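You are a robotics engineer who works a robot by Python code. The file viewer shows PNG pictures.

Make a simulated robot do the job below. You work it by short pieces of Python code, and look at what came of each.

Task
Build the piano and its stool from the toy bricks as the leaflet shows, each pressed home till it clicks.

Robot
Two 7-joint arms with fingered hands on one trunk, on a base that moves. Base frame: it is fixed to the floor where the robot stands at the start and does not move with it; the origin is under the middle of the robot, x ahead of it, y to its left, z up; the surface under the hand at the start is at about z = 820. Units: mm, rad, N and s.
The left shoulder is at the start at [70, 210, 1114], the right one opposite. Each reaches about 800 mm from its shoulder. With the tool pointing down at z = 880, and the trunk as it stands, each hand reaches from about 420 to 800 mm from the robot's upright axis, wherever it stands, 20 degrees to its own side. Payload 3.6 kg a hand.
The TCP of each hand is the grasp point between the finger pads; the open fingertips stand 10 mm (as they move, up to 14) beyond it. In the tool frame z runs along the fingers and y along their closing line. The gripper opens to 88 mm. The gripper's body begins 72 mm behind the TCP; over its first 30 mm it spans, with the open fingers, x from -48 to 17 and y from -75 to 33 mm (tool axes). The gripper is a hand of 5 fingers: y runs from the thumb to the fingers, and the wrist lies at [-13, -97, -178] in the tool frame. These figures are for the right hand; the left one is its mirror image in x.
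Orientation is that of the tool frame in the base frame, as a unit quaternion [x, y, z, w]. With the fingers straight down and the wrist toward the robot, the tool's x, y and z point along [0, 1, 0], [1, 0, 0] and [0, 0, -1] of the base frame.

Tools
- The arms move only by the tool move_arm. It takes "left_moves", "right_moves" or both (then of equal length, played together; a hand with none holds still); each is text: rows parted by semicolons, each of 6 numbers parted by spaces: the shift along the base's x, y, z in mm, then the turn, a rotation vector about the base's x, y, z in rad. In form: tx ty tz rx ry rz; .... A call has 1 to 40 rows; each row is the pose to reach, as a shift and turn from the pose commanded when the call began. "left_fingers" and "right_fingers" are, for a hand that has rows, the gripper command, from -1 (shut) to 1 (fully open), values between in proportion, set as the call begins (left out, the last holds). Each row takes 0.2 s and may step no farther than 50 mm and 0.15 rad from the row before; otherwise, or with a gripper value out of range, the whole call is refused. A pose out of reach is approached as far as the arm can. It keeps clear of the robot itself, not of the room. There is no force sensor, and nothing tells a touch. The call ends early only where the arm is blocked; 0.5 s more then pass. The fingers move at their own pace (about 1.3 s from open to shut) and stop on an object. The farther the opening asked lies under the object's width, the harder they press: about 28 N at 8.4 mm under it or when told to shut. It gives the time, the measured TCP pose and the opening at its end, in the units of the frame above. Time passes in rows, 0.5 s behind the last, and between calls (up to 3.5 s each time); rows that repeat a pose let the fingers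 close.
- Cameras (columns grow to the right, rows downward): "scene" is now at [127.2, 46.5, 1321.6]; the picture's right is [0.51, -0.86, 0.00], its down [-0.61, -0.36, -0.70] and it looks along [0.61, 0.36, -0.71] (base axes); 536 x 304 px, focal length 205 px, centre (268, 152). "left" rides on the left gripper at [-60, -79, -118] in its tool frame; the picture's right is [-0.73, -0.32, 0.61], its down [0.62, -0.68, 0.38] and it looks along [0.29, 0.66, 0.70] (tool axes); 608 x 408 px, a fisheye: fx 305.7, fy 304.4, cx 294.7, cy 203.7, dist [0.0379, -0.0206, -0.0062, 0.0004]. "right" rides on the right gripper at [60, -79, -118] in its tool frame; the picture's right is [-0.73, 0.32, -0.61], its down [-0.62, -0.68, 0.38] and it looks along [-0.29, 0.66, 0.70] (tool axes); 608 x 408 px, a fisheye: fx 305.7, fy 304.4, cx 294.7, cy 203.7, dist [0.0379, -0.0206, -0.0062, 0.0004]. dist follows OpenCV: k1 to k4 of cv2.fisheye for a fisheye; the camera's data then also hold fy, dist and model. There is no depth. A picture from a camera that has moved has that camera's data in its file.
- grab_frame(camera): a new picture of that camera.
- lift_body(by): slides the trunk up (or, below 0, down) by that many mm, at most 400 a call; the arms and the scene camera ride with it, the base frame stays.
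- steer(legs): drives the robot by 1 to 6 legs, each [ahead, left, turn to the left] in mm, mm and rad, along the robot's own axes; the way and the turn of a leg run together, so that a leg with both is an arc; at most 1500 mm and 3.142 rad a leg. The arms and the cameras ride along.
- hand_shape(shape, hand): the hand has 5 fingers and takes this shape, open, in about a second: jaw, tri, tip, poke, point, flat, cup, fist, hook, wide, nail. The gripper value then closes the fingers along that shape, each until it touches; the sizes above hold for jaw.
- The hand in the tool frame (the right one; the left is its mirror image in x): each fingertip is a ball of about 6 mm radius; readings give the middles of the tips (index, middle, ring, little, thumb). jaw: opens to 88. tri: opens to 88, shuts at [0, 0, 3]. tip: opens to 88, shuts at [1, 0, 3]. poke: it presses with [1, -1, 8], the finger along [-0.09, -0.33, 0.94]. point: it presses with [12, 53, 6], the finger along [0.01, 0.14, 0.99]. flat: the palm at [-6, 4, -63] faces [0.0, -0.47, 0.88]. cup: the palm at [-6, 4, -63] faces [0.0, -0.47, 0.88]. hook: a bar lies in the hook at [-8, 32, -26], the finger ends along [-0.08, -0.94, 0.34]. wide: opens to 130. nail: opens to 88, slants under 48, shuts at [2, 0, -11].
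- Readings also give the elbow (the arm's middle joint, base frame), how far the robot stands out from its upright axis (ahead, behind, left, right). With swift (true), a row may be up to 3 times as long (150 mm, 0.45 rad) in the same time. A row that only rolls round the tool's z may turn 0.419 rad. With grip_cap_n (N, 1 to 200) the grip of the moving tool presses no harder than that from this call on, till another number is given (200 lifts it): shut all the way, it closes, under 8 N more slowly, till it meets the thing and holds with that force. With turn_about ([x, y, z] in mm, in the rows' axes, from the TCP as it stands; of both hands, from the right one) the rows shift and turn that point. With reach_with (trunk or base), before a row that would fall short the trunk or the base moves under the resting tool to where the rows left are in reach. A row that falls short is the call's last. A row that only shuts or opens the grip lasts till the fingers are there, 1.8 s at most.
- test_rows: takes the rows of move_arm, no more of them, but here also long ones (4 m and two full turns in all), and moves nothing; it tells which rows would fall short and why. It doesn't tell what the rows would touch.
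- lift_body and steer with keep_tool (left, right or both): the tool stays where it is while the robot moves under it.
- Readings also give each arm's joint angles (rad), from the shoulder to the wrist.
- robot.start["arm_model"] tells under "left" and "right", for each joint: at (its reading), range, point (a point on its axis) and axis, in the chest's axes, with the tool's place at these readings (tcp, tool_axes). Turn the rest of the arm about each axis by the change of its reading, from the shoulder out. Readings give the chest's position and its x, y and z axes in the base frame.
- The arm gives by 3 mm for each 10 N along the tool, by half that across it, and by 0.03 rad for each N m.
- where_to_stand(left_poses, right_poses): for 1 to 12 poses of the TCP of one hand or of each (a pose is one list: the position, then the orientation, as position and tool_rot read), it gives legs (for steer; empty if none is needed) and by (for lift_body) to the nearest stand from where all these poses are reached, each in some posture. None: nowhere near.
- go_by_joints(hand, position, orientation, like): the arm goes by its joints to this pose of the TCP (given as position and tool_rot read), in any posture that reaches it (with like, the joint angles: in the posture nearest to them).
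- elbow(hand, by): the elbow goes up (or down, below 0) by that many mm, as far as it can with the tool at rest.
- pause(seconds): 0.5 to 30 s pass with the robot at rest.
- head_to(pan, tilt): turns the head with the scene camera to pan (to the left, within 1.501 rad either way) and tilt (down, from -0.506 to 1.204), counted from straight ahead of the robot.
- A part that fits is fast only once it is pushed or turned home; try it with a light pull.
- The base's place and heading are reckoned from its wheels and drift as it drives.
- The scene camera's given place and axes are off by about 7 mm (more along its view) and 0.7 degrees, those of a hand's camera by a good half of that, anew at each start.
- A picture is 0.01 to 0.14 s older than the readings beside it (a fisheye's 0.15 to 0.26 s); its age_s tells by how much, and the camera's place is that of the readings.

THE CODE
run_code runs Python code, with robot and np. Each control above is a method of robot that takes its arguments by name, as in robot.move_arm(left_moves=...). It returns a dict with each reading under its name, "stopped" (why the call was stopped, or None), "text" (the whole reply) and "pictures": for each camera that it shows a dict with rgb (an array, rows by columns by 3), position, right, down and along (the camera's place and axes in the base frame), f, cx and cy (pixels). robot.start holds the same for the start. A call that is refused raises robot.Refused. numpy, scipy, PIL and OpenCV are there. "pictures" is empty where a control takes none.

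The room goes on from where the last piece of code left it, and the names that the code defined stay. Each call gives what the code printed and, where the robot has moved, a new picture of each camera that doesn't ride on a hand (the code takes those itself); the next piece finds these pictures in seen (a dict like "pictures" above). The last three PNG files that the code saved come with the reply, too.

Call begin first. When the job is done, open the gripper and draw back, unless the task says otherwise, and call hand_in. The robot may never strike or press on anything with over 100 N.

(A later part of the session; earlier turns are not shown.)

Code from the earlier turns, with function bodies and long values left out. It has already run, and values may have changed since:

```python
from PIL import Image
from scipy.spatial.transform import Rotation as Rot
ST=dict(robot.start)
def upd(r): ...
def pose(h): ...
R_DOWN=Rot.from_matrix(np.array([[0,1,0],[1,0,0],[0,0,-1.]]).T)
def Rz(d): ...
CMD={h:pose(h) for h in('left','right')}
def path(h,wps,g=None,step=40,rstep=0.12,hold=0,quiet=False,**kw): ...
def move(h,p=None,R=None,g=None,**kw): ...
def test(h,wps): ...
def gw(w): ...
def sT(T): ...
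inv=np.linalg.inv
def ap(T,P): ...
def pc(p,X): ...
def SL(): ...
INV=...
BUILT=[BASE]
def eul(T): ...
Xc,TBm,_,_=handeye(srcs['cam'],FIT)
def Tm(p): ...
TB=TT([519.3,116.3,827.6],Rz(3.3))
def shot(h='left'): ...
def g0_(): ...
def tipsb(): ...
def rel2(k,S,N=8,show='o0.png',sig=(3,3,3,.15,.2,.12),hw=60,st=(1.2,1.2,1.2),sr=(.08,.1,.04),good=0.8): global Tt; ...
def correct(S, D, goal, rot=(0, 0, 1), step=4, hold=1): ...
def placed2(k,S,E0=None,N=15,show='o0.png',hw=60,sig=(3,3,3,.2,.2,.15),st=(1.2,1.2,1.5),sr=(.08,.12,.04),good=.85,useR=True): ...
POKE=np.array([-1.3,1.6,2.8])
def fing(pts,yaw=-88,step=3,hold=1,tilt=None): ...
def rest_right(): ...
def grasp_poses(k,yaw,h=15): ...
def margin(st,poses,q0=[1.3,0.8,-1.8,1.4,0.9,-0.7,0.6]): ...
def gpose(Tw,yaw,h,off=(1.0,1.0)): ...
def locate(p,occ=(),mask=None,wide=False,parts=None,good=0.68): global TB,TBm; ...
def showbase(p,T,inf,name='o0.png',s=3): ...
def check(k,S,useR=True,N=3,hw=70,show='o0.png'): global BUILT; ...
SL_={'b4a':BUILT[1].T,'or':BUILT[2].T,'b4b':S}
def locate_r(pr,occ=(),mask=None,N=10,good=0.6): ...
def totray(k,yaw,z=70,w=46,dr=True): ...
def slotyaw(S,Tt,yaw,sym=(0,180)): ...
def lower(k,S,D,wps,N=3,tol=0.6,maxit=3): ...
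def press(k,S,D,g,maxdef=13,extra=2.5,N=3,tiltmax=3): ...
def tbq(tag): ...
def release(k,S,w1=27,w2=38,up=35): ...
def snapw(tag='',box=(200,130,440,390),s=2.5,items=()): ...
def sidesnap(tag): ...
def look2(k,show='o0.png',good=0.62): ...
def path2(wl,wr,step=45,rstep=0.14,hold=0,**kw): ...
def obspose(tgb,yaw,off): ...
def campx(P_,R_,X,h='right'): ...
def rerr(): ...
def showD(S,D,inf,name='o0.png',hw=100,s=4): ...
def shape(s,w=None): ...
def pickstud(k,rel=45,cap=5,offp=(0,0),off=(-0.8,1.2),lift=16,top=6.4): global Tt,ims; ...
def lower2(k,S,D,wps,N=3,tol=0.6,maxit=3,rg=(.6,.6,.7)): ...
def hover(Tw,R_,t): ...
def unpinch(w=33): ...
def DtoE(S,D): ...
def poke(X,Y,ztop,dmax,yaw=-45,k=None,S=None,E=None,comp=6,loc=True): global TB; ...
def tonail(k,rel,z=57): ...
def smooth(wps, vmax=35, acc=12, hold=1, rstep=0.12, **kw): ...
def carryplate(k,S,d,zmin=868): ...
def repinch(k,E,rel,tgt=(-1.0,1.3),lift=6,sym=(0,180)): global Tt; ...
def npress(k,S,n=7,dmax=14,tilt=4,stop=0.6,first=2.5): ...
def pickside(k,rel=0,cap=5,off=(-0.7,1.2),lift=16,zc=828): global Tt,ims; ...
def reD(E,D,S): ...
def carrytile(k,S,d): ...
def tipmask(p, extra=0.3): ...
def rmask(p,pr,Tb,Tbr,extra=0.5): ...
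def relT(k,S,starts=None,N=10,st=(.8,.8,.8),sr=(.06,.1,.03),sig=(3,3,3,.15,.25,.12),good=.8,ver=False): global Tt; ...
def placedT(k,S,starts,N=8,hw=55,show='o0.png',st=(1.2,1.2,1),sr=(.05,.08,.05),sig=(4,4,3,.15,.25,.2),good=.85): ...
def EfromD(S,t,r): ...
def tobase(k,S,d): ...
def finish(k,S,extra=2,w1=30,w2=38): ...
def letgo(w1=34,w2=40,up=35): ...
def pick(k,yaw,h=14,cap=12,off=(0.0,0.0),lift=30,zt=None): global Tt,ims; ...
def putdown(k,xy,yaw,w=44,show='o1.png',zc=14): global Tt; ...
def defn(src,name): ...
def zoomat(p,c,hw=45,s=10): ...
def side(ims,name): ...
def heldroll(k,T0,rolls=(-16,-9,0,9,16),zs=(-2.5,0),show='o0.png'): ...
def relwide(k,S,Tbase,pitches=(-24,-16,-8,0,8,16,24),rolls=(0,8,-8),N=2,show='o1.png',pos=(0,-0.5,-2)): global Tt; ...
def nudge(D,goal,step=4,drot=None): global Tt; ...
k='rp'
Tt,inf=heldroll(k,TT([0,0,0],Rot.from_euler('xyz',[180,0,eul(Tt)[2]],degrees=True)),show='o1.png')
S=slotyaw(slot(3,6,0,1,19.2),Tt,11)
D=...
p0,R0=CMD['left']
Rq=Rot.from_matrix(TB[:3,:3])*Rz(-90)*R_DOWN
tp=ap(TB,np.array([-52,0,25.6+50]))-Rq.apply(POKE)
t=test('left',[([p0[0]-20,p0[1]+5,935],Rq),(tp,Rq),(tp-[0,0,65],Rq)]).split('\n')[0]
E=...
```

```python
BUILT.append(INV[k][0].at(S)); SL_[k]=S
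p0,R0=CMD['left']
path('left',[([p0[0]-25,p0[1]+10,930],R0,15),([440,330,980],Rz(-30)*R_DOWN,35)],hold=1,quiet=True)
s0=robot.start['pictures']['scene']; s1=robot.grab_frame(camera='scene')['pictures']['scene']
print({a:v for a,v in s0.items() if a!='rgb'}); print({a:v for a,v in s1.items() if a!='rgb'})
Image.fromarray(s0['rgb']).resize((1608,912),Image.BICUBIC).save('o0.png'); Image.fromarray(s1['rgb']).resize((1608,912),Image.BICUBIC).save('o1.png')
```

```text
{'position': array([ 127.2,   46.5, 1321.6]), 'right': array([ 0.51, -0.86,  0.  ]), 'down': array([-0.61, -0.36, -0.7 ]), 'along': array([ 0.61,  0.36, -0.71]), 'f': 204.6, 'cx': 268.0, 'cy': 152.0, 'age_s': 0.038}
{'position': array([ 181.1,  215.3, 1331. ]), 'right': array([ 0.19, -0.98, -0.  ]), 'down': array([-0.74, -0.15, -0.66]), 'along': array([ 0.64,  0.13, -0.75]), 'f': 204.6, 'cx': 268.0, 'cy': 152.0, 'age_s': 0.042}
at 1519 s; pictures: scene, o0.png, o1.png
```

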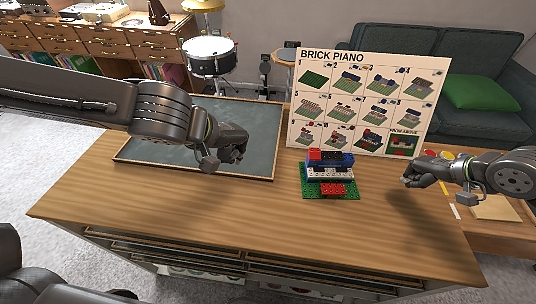

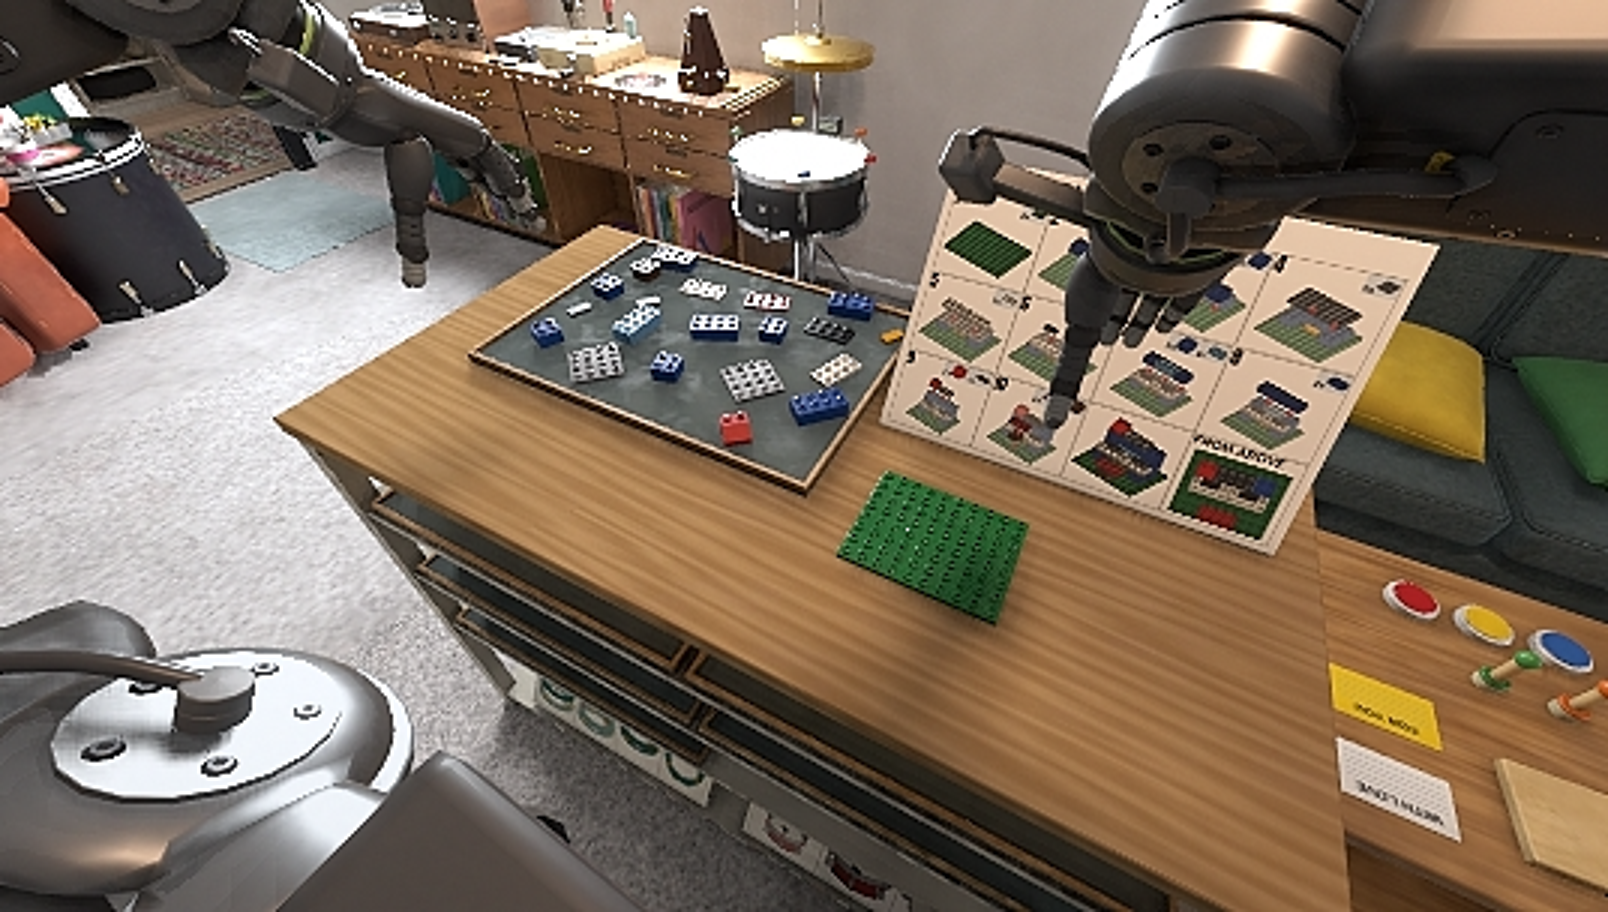

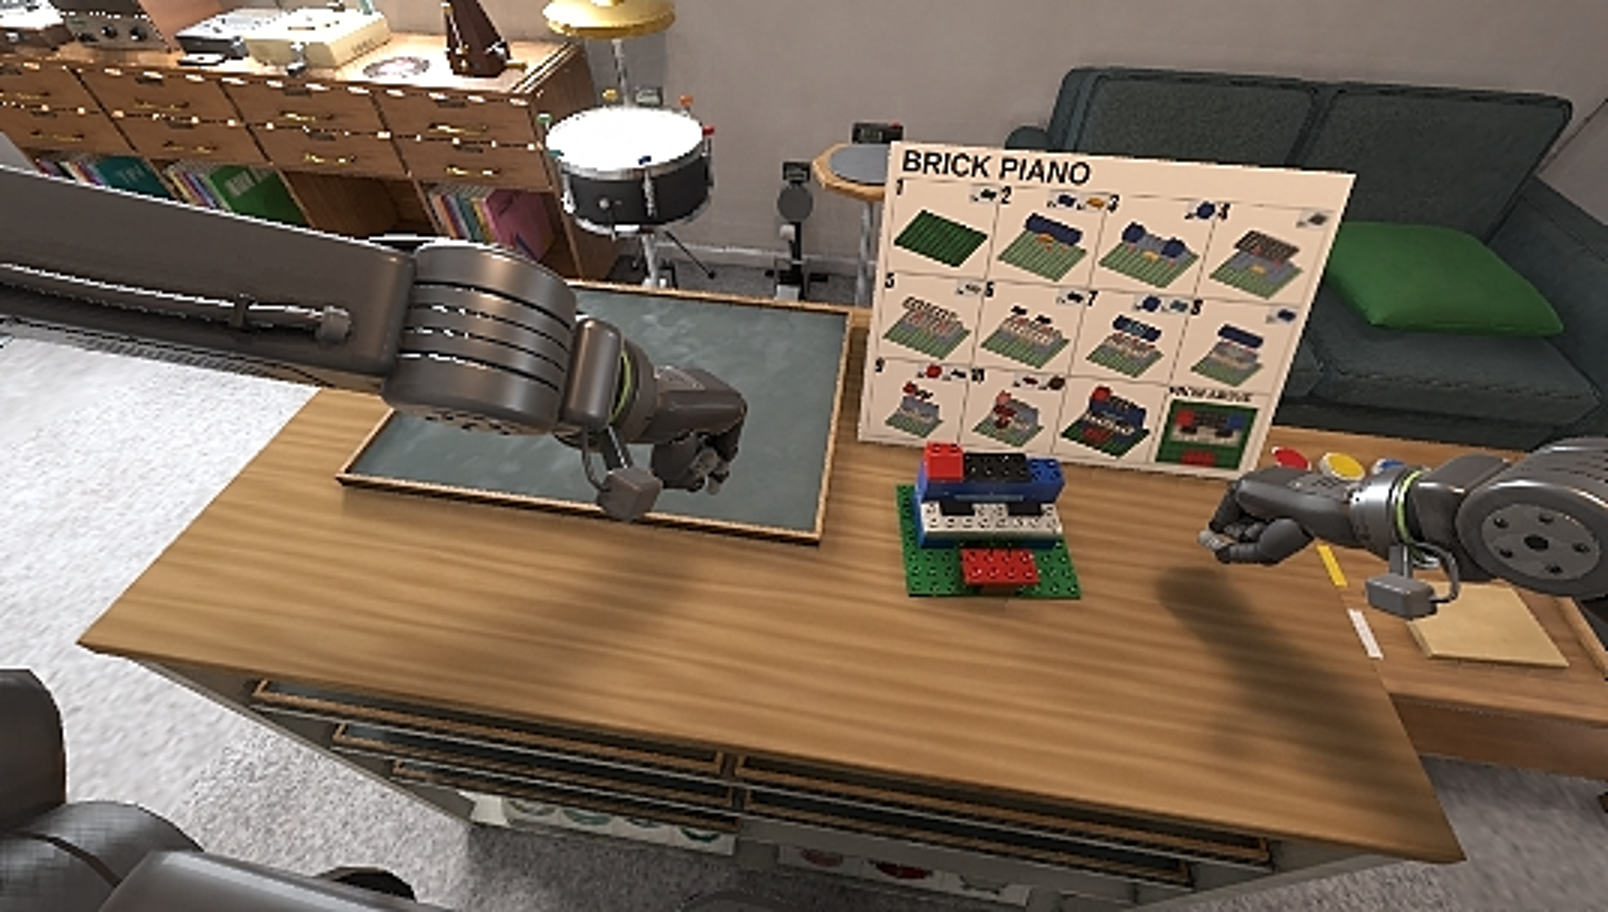

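```python
def bp_(s,u,z):
    u=np.array(u)/3.; d=s['along']+s['right']*(u[0]-s['cx'])/s['f']+s['down']*(u[1]-s['cy'])/s['f']; return (s['position']+d*(z-s['position'][2])/d[2])[:2]
pts={'base FL':((837,553),(908,596),828),'base FR':((998,622),(1081,598),828),'base BL':((889,471),(896,485),828),'tray FR':((806,487),(821,539),840),'tray FL':((469,356),(337,477),840),'leaf BL':((881,424),(859,440),824),'table FL':((274,417),(78,642),824)}
for n,(a,b,z) in pts.items(): A=bp_(s0,a,z); B=bp_(s1,b,z); print(n,A,B,B-A)
```

```text
base FL [449.48 199.44] [464.34 175.82] [ 14.86 -23.62]
base FR [456.78  40.  ] [492.63  22.2 ] [ 35.86 -17.8 ]
base BL [575.8  202.57] [590.51 199.02] [14.71 -3.56]
tray FR [499.35 264.05] [501.63 262.87] [ 2.28 -1.18]
tray FL [472.42 762.92] [479.7  766.19] [7.28 3.28]
leaf BL [645.26 245.19] [650.05 245.86] [4.79 0.68]
table FL [280.14 886.17] [282.73 878.46] [ 2.58 -7.71]
at 1519 s; pictures: none, as the robot has not moved
```

```python
Rq=Rz(-15)*R_DOWN
tp=np.array([440,150,872.])
t=test('left',[([430,200,930],Rq),(tp,Rq)]).split('\n')[0]; print(t)
if 'every' in t:
    path('left',[([430,200,930],Rq,30),(tp,Rq,15)],hold=2,quiet=True)
    p=shot(); Tb,infb=locate(p,wide=True); print(infb['inl'],sT(TB))
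    uv=pc(p,ap(Tb,infb['P'])); a=uv.min(0)-10; b=uv.max(0)+10; print(a,b)
    im=Image.fromarray(p['rgb']).crop((int(a[0]),int(a[1]),int(b[0]),int(b[1]))); s=min(8,1800//im.width); im.resize((im.width*s,im.height*s),Image.BICUBIC).save('o0.png')
    Image.fromarray(p['rgb']).resize((1216,816),Image.BICUBIC).save('o1.png')
```

```text
every row is in reach
0.7323487921051205 [545.45  99.15 827.5 ] rot [-0.39  0.13 11.29]
[164.47  28.82] [427.05 266.4 ]
at 1522 s; pictures: scene, o0.png, o1.png
```

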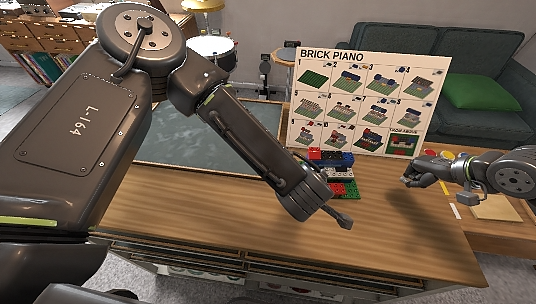

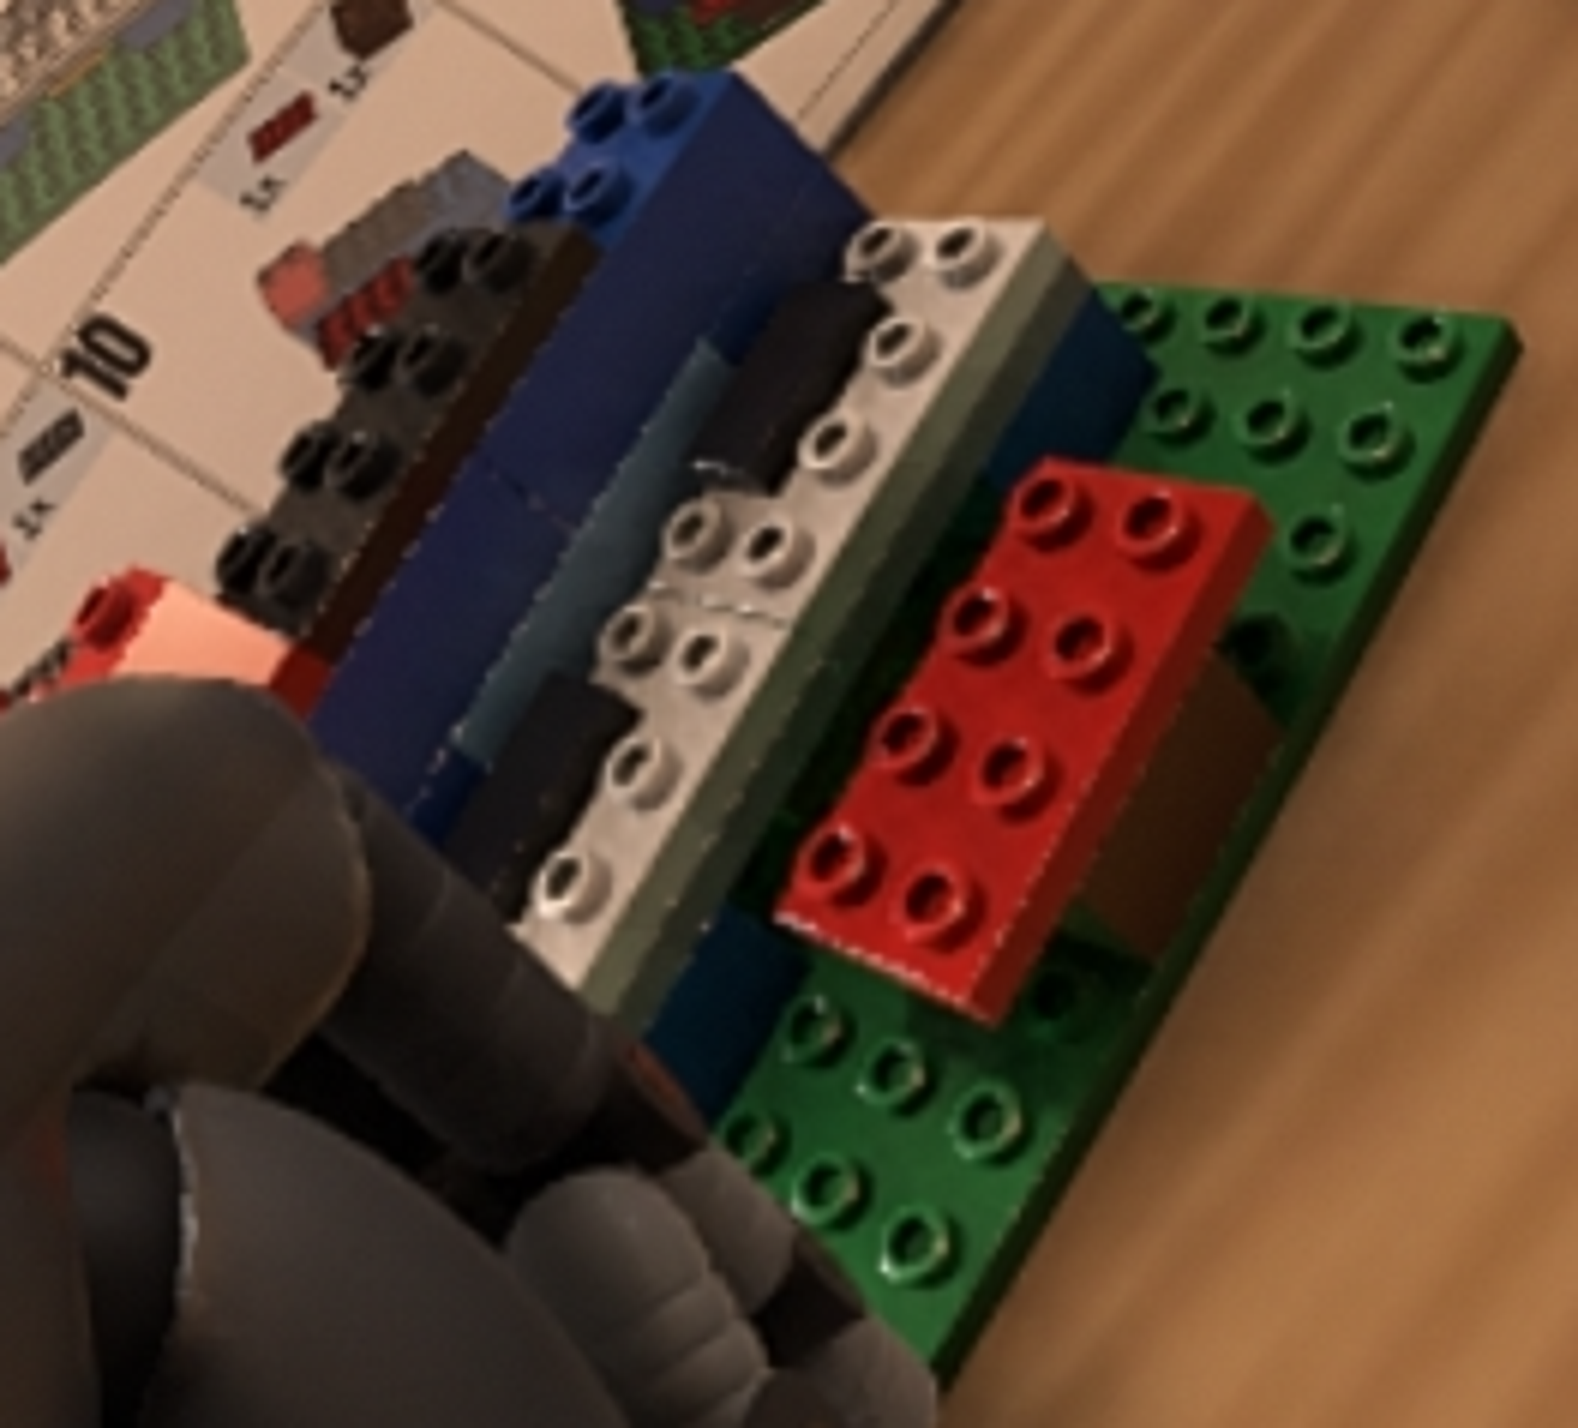

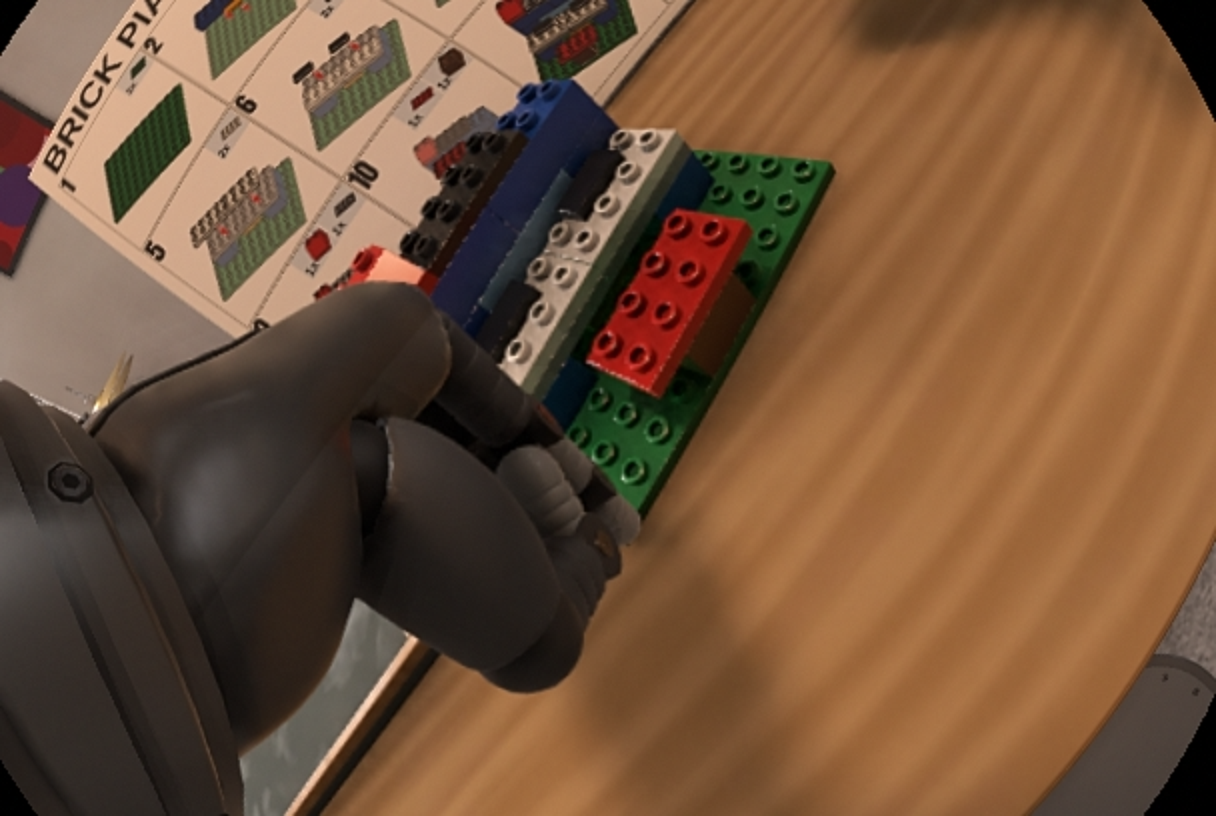

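```python
for kk in ['w1','w2','b4d','bp','rp','brown','g1','g2']:
    try: check(kk,SL_[kk],N=2,show=None)
    except Exception as e: print(kk,e)
for kk in ['t1','t2']:
    keep=BUILT; BUILT=[o for o in keep if not (np.allclose(o.T[:3,3],SL_[kk][:3,3]) and o is not keep[0])]
    try: placedT(kk,SL_[kk],[SL_[kk]],N=3,show=None,st=(.4,.4,.8),sr=(.02,.02,.01))
    finally: BUILT=keep
rest_right()
Rq=Rz(0)*R_DOWN; tp=np.array([560,70,965.])
t=test('left',[([430,150,965],Rq),(tp,Rq)]).split('\n')[0]; print(t)
if 'every' in t:
    path('left',[([430,150,965],Rq,25),(tp,Rq,25)],hold=2,quiet=True)
    p=shot(); Image.fromarray(p['rgb']).resize((1824,1224),Image.BICUBIC).save('o1.png')
```

```text
placed w1 [-0.21 -0.48 -0.03] rot [-0.37  0.54 -0.56] inl 0.89 (0.72, 0.64) TB [545.46  99.17 827.53] 11.3
placed w2 [-0.22  0.03  0.13] rot [0.43 0.58 0.34] inl 0.86 (0.72, 0.64) TB [545.53  99.14 827.42] 11.3
placed b4d [-0.04  0.26  0.18] rot [0.9  0.01 0.15] inl 0.66 (0.76, 0.69) TB [545.57  99.1  827.41] 11.2
placed bp [ 0.07 -0.01 -0.12] rot [-0.09 -0.21  1.08] inl 0.77 (0.75, 0.64) TB [545.49  99.16 827.52] 11.3
placed rp [ 0.07  0.09 -0.38] rot [-0.01  0.33  0.08] inl 0.83 (0.73, 0.66) TB [545.32  99.15 827.55] 11.3
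placed brown [ 0.62 -0.49  0.11] rot [-1.29 -1.15 -0.39] inl 0.57 (0.73, 0.68) TB [545.45  99.15 827.51] 11.3
placed g1 [ 0.24 -0.08  0.73] rot [-0.09 -1.41 -0.22] inl 0.94 (0.72, 0.65) TB [545.5   99.15 827.49] 11.3
placed g2 [0.07 0.05 0.46] rot [-0.01 -0.39 -0.15] inl 0.90 (0.72, 0.65) TB [545.5   99.13 827.44] 11.3
placed t1 [0.12 0.04 0.01] rot [0.16 0.05 0.25] inl 0.64 (0.73, 0.66) TB [545.5   99.14 827.49] 11.3
placed t2 [ 0.31  0.07 -0.19] rot [ 0.73  0.41 -0.26] inl 0.66 (0.73, 0.67) TB [545.5   99.13 827.49] 11.3
every row is in reach
at 1527 s; pictures: scene, o1.png
```

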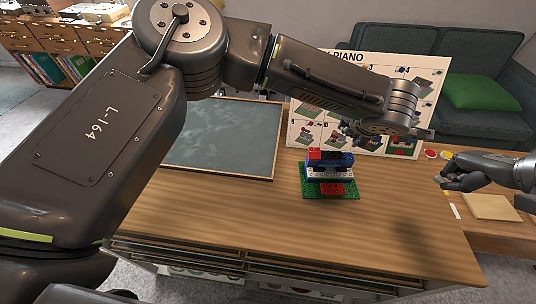

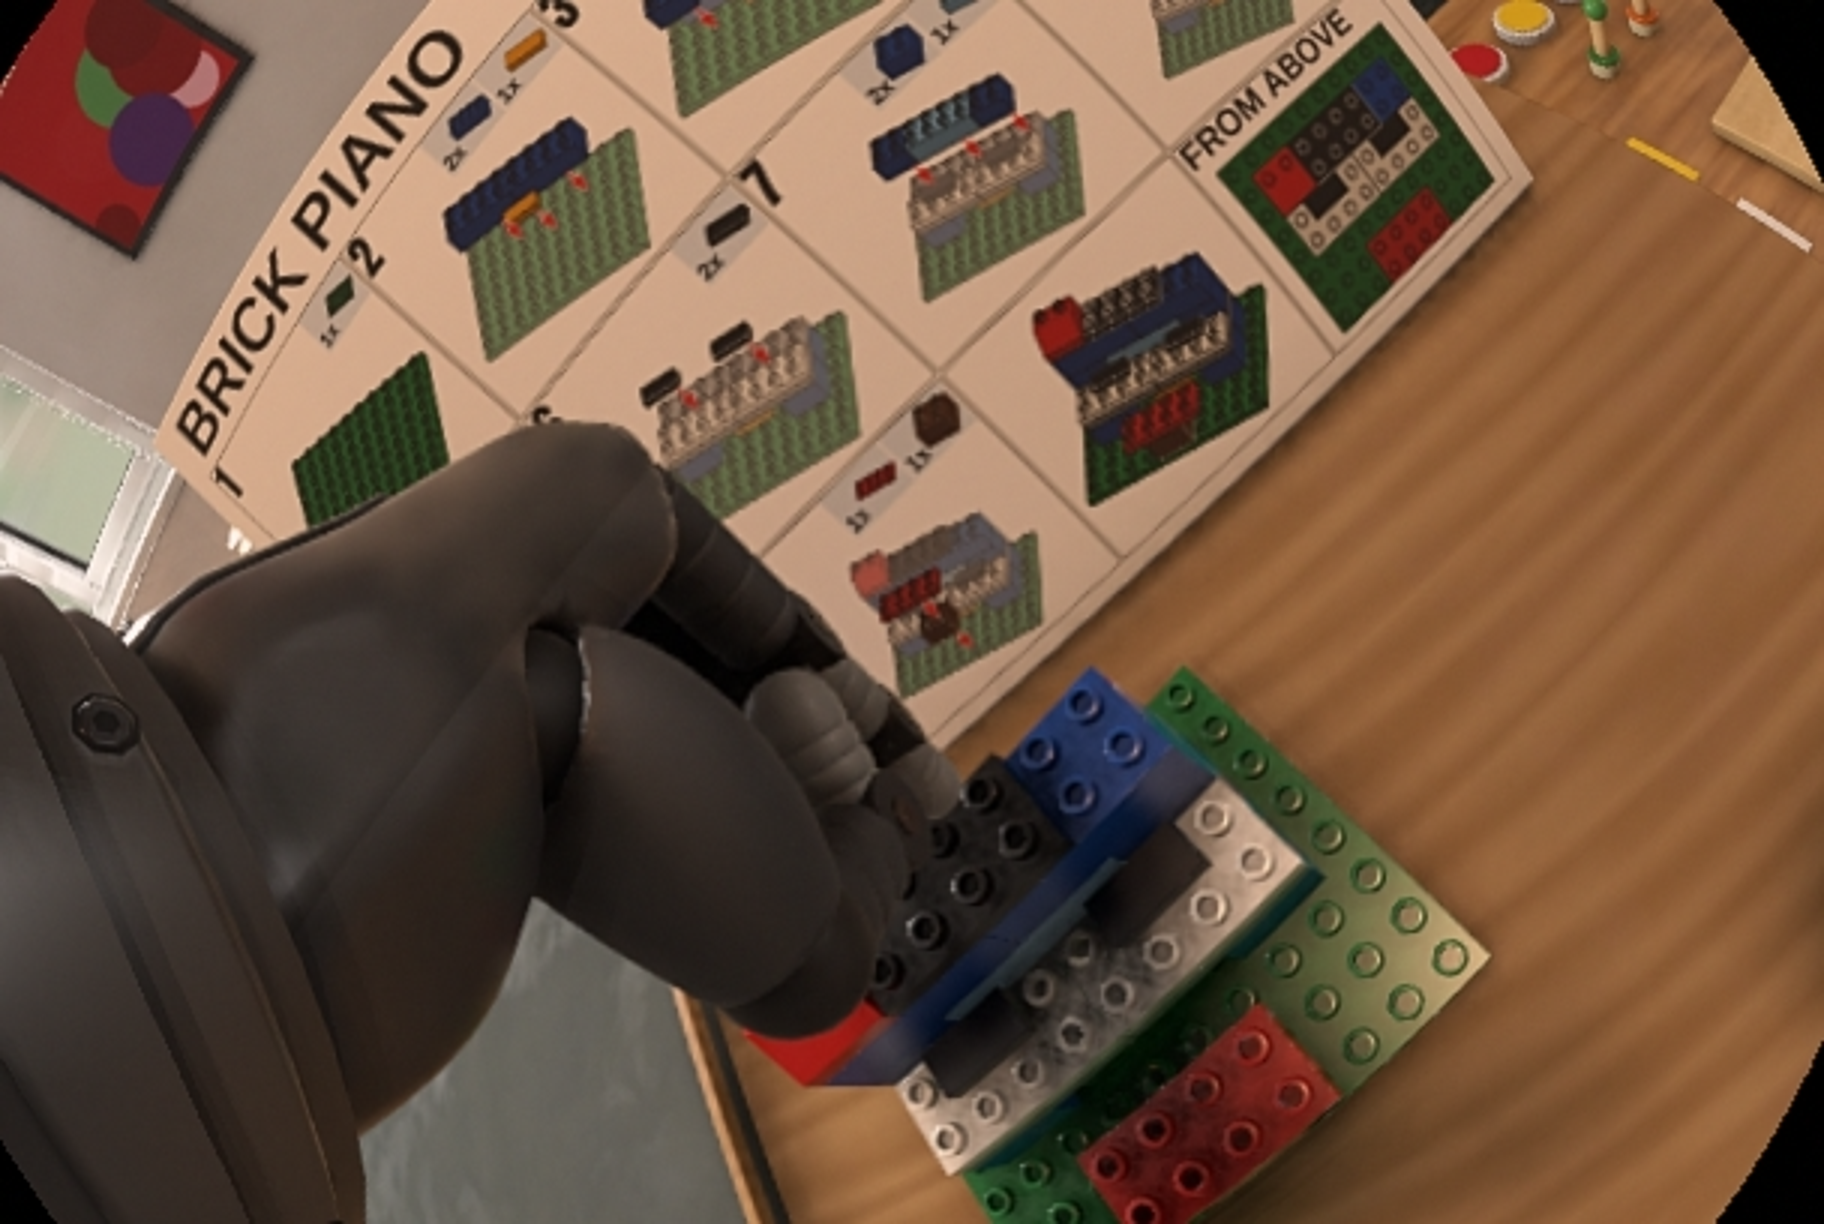

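```python
path('left',[([470,120,985],Rz(0)*R_DOWN,25),([450,440,1020],Rz(0)*R_DOWN,40)],hold=1,quiet=True)
upd(robot.hand_shape(shape='jaw',hand='left')); upd(robot.hand_shape(shape='jaw',hand='right'))
move('left',g=1,hold=4,quiet=True); move('right',g=1,hold=4,quiet=True)
upd(robot.pause(seconds=2))
print(pose('left')[0],pose('right')[0],ST['left_grip_width'],ST['right_grip_width'])
s1=robot.grab_frame(camera='scene')['pictures']['scene']
Image.fromarray(s1['rgb']).crop((230,110,440,220)).resize((1680,880),Image.BICUBIC).save('o1.png')
```

```text
[ 450.4  440.3 1020.3] [445.5 -80.5 996.8] 87.4 81.2
at 1538 s; pictures: scene, o1.png
```

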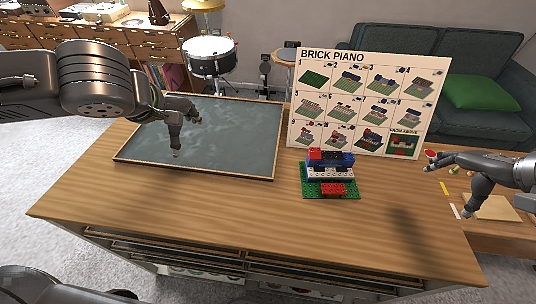

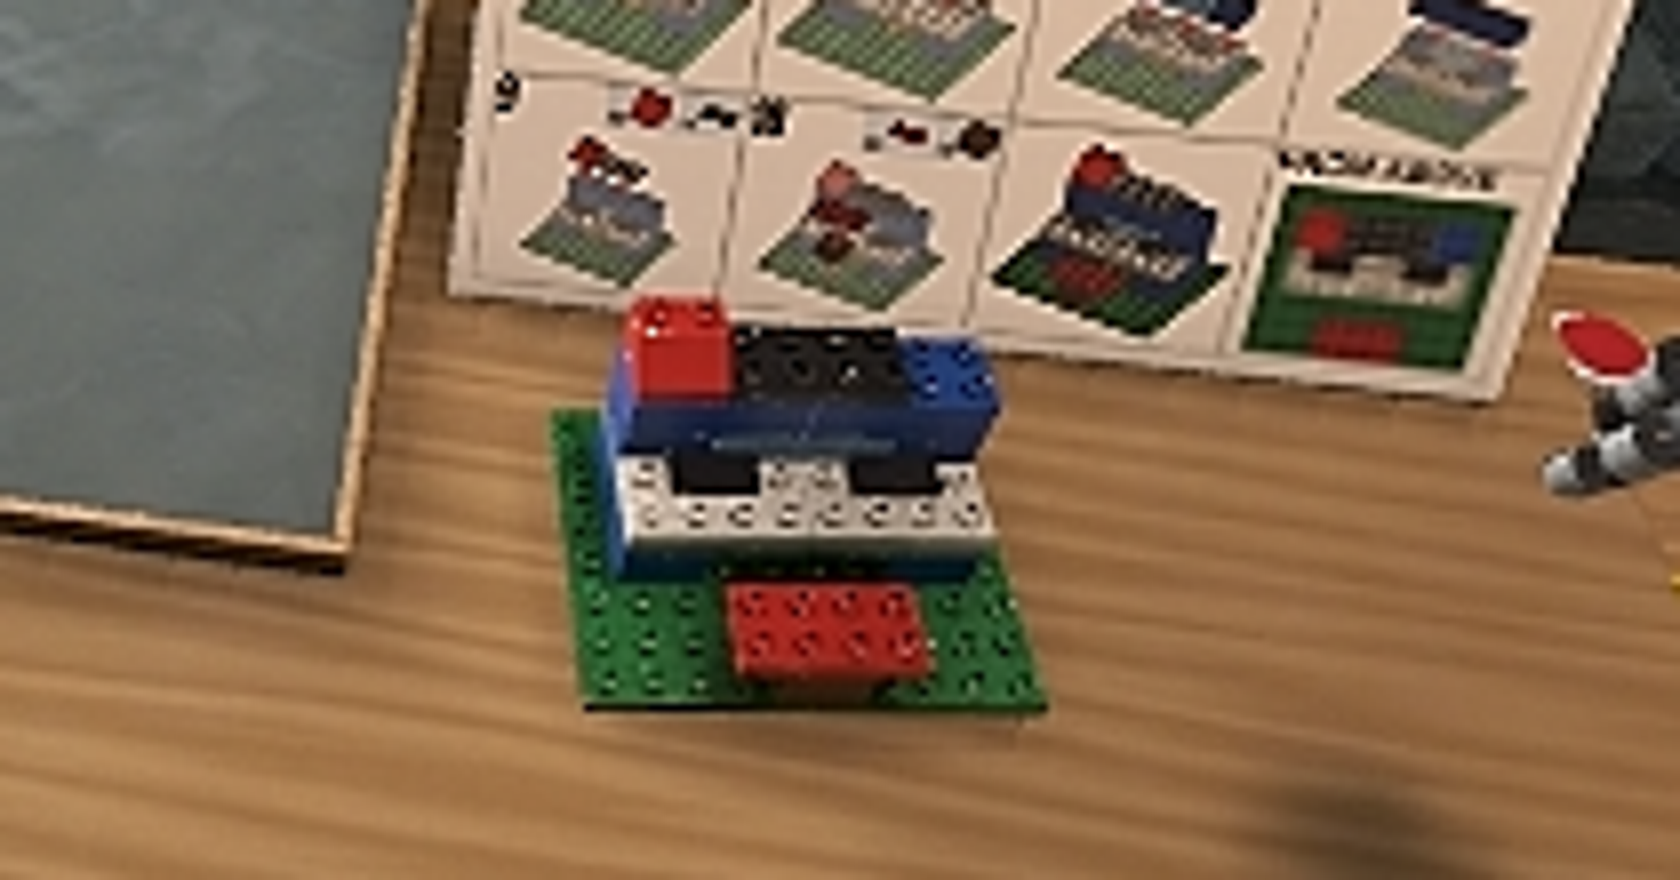

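Request:
hand_in()

```text
Handed in.
```

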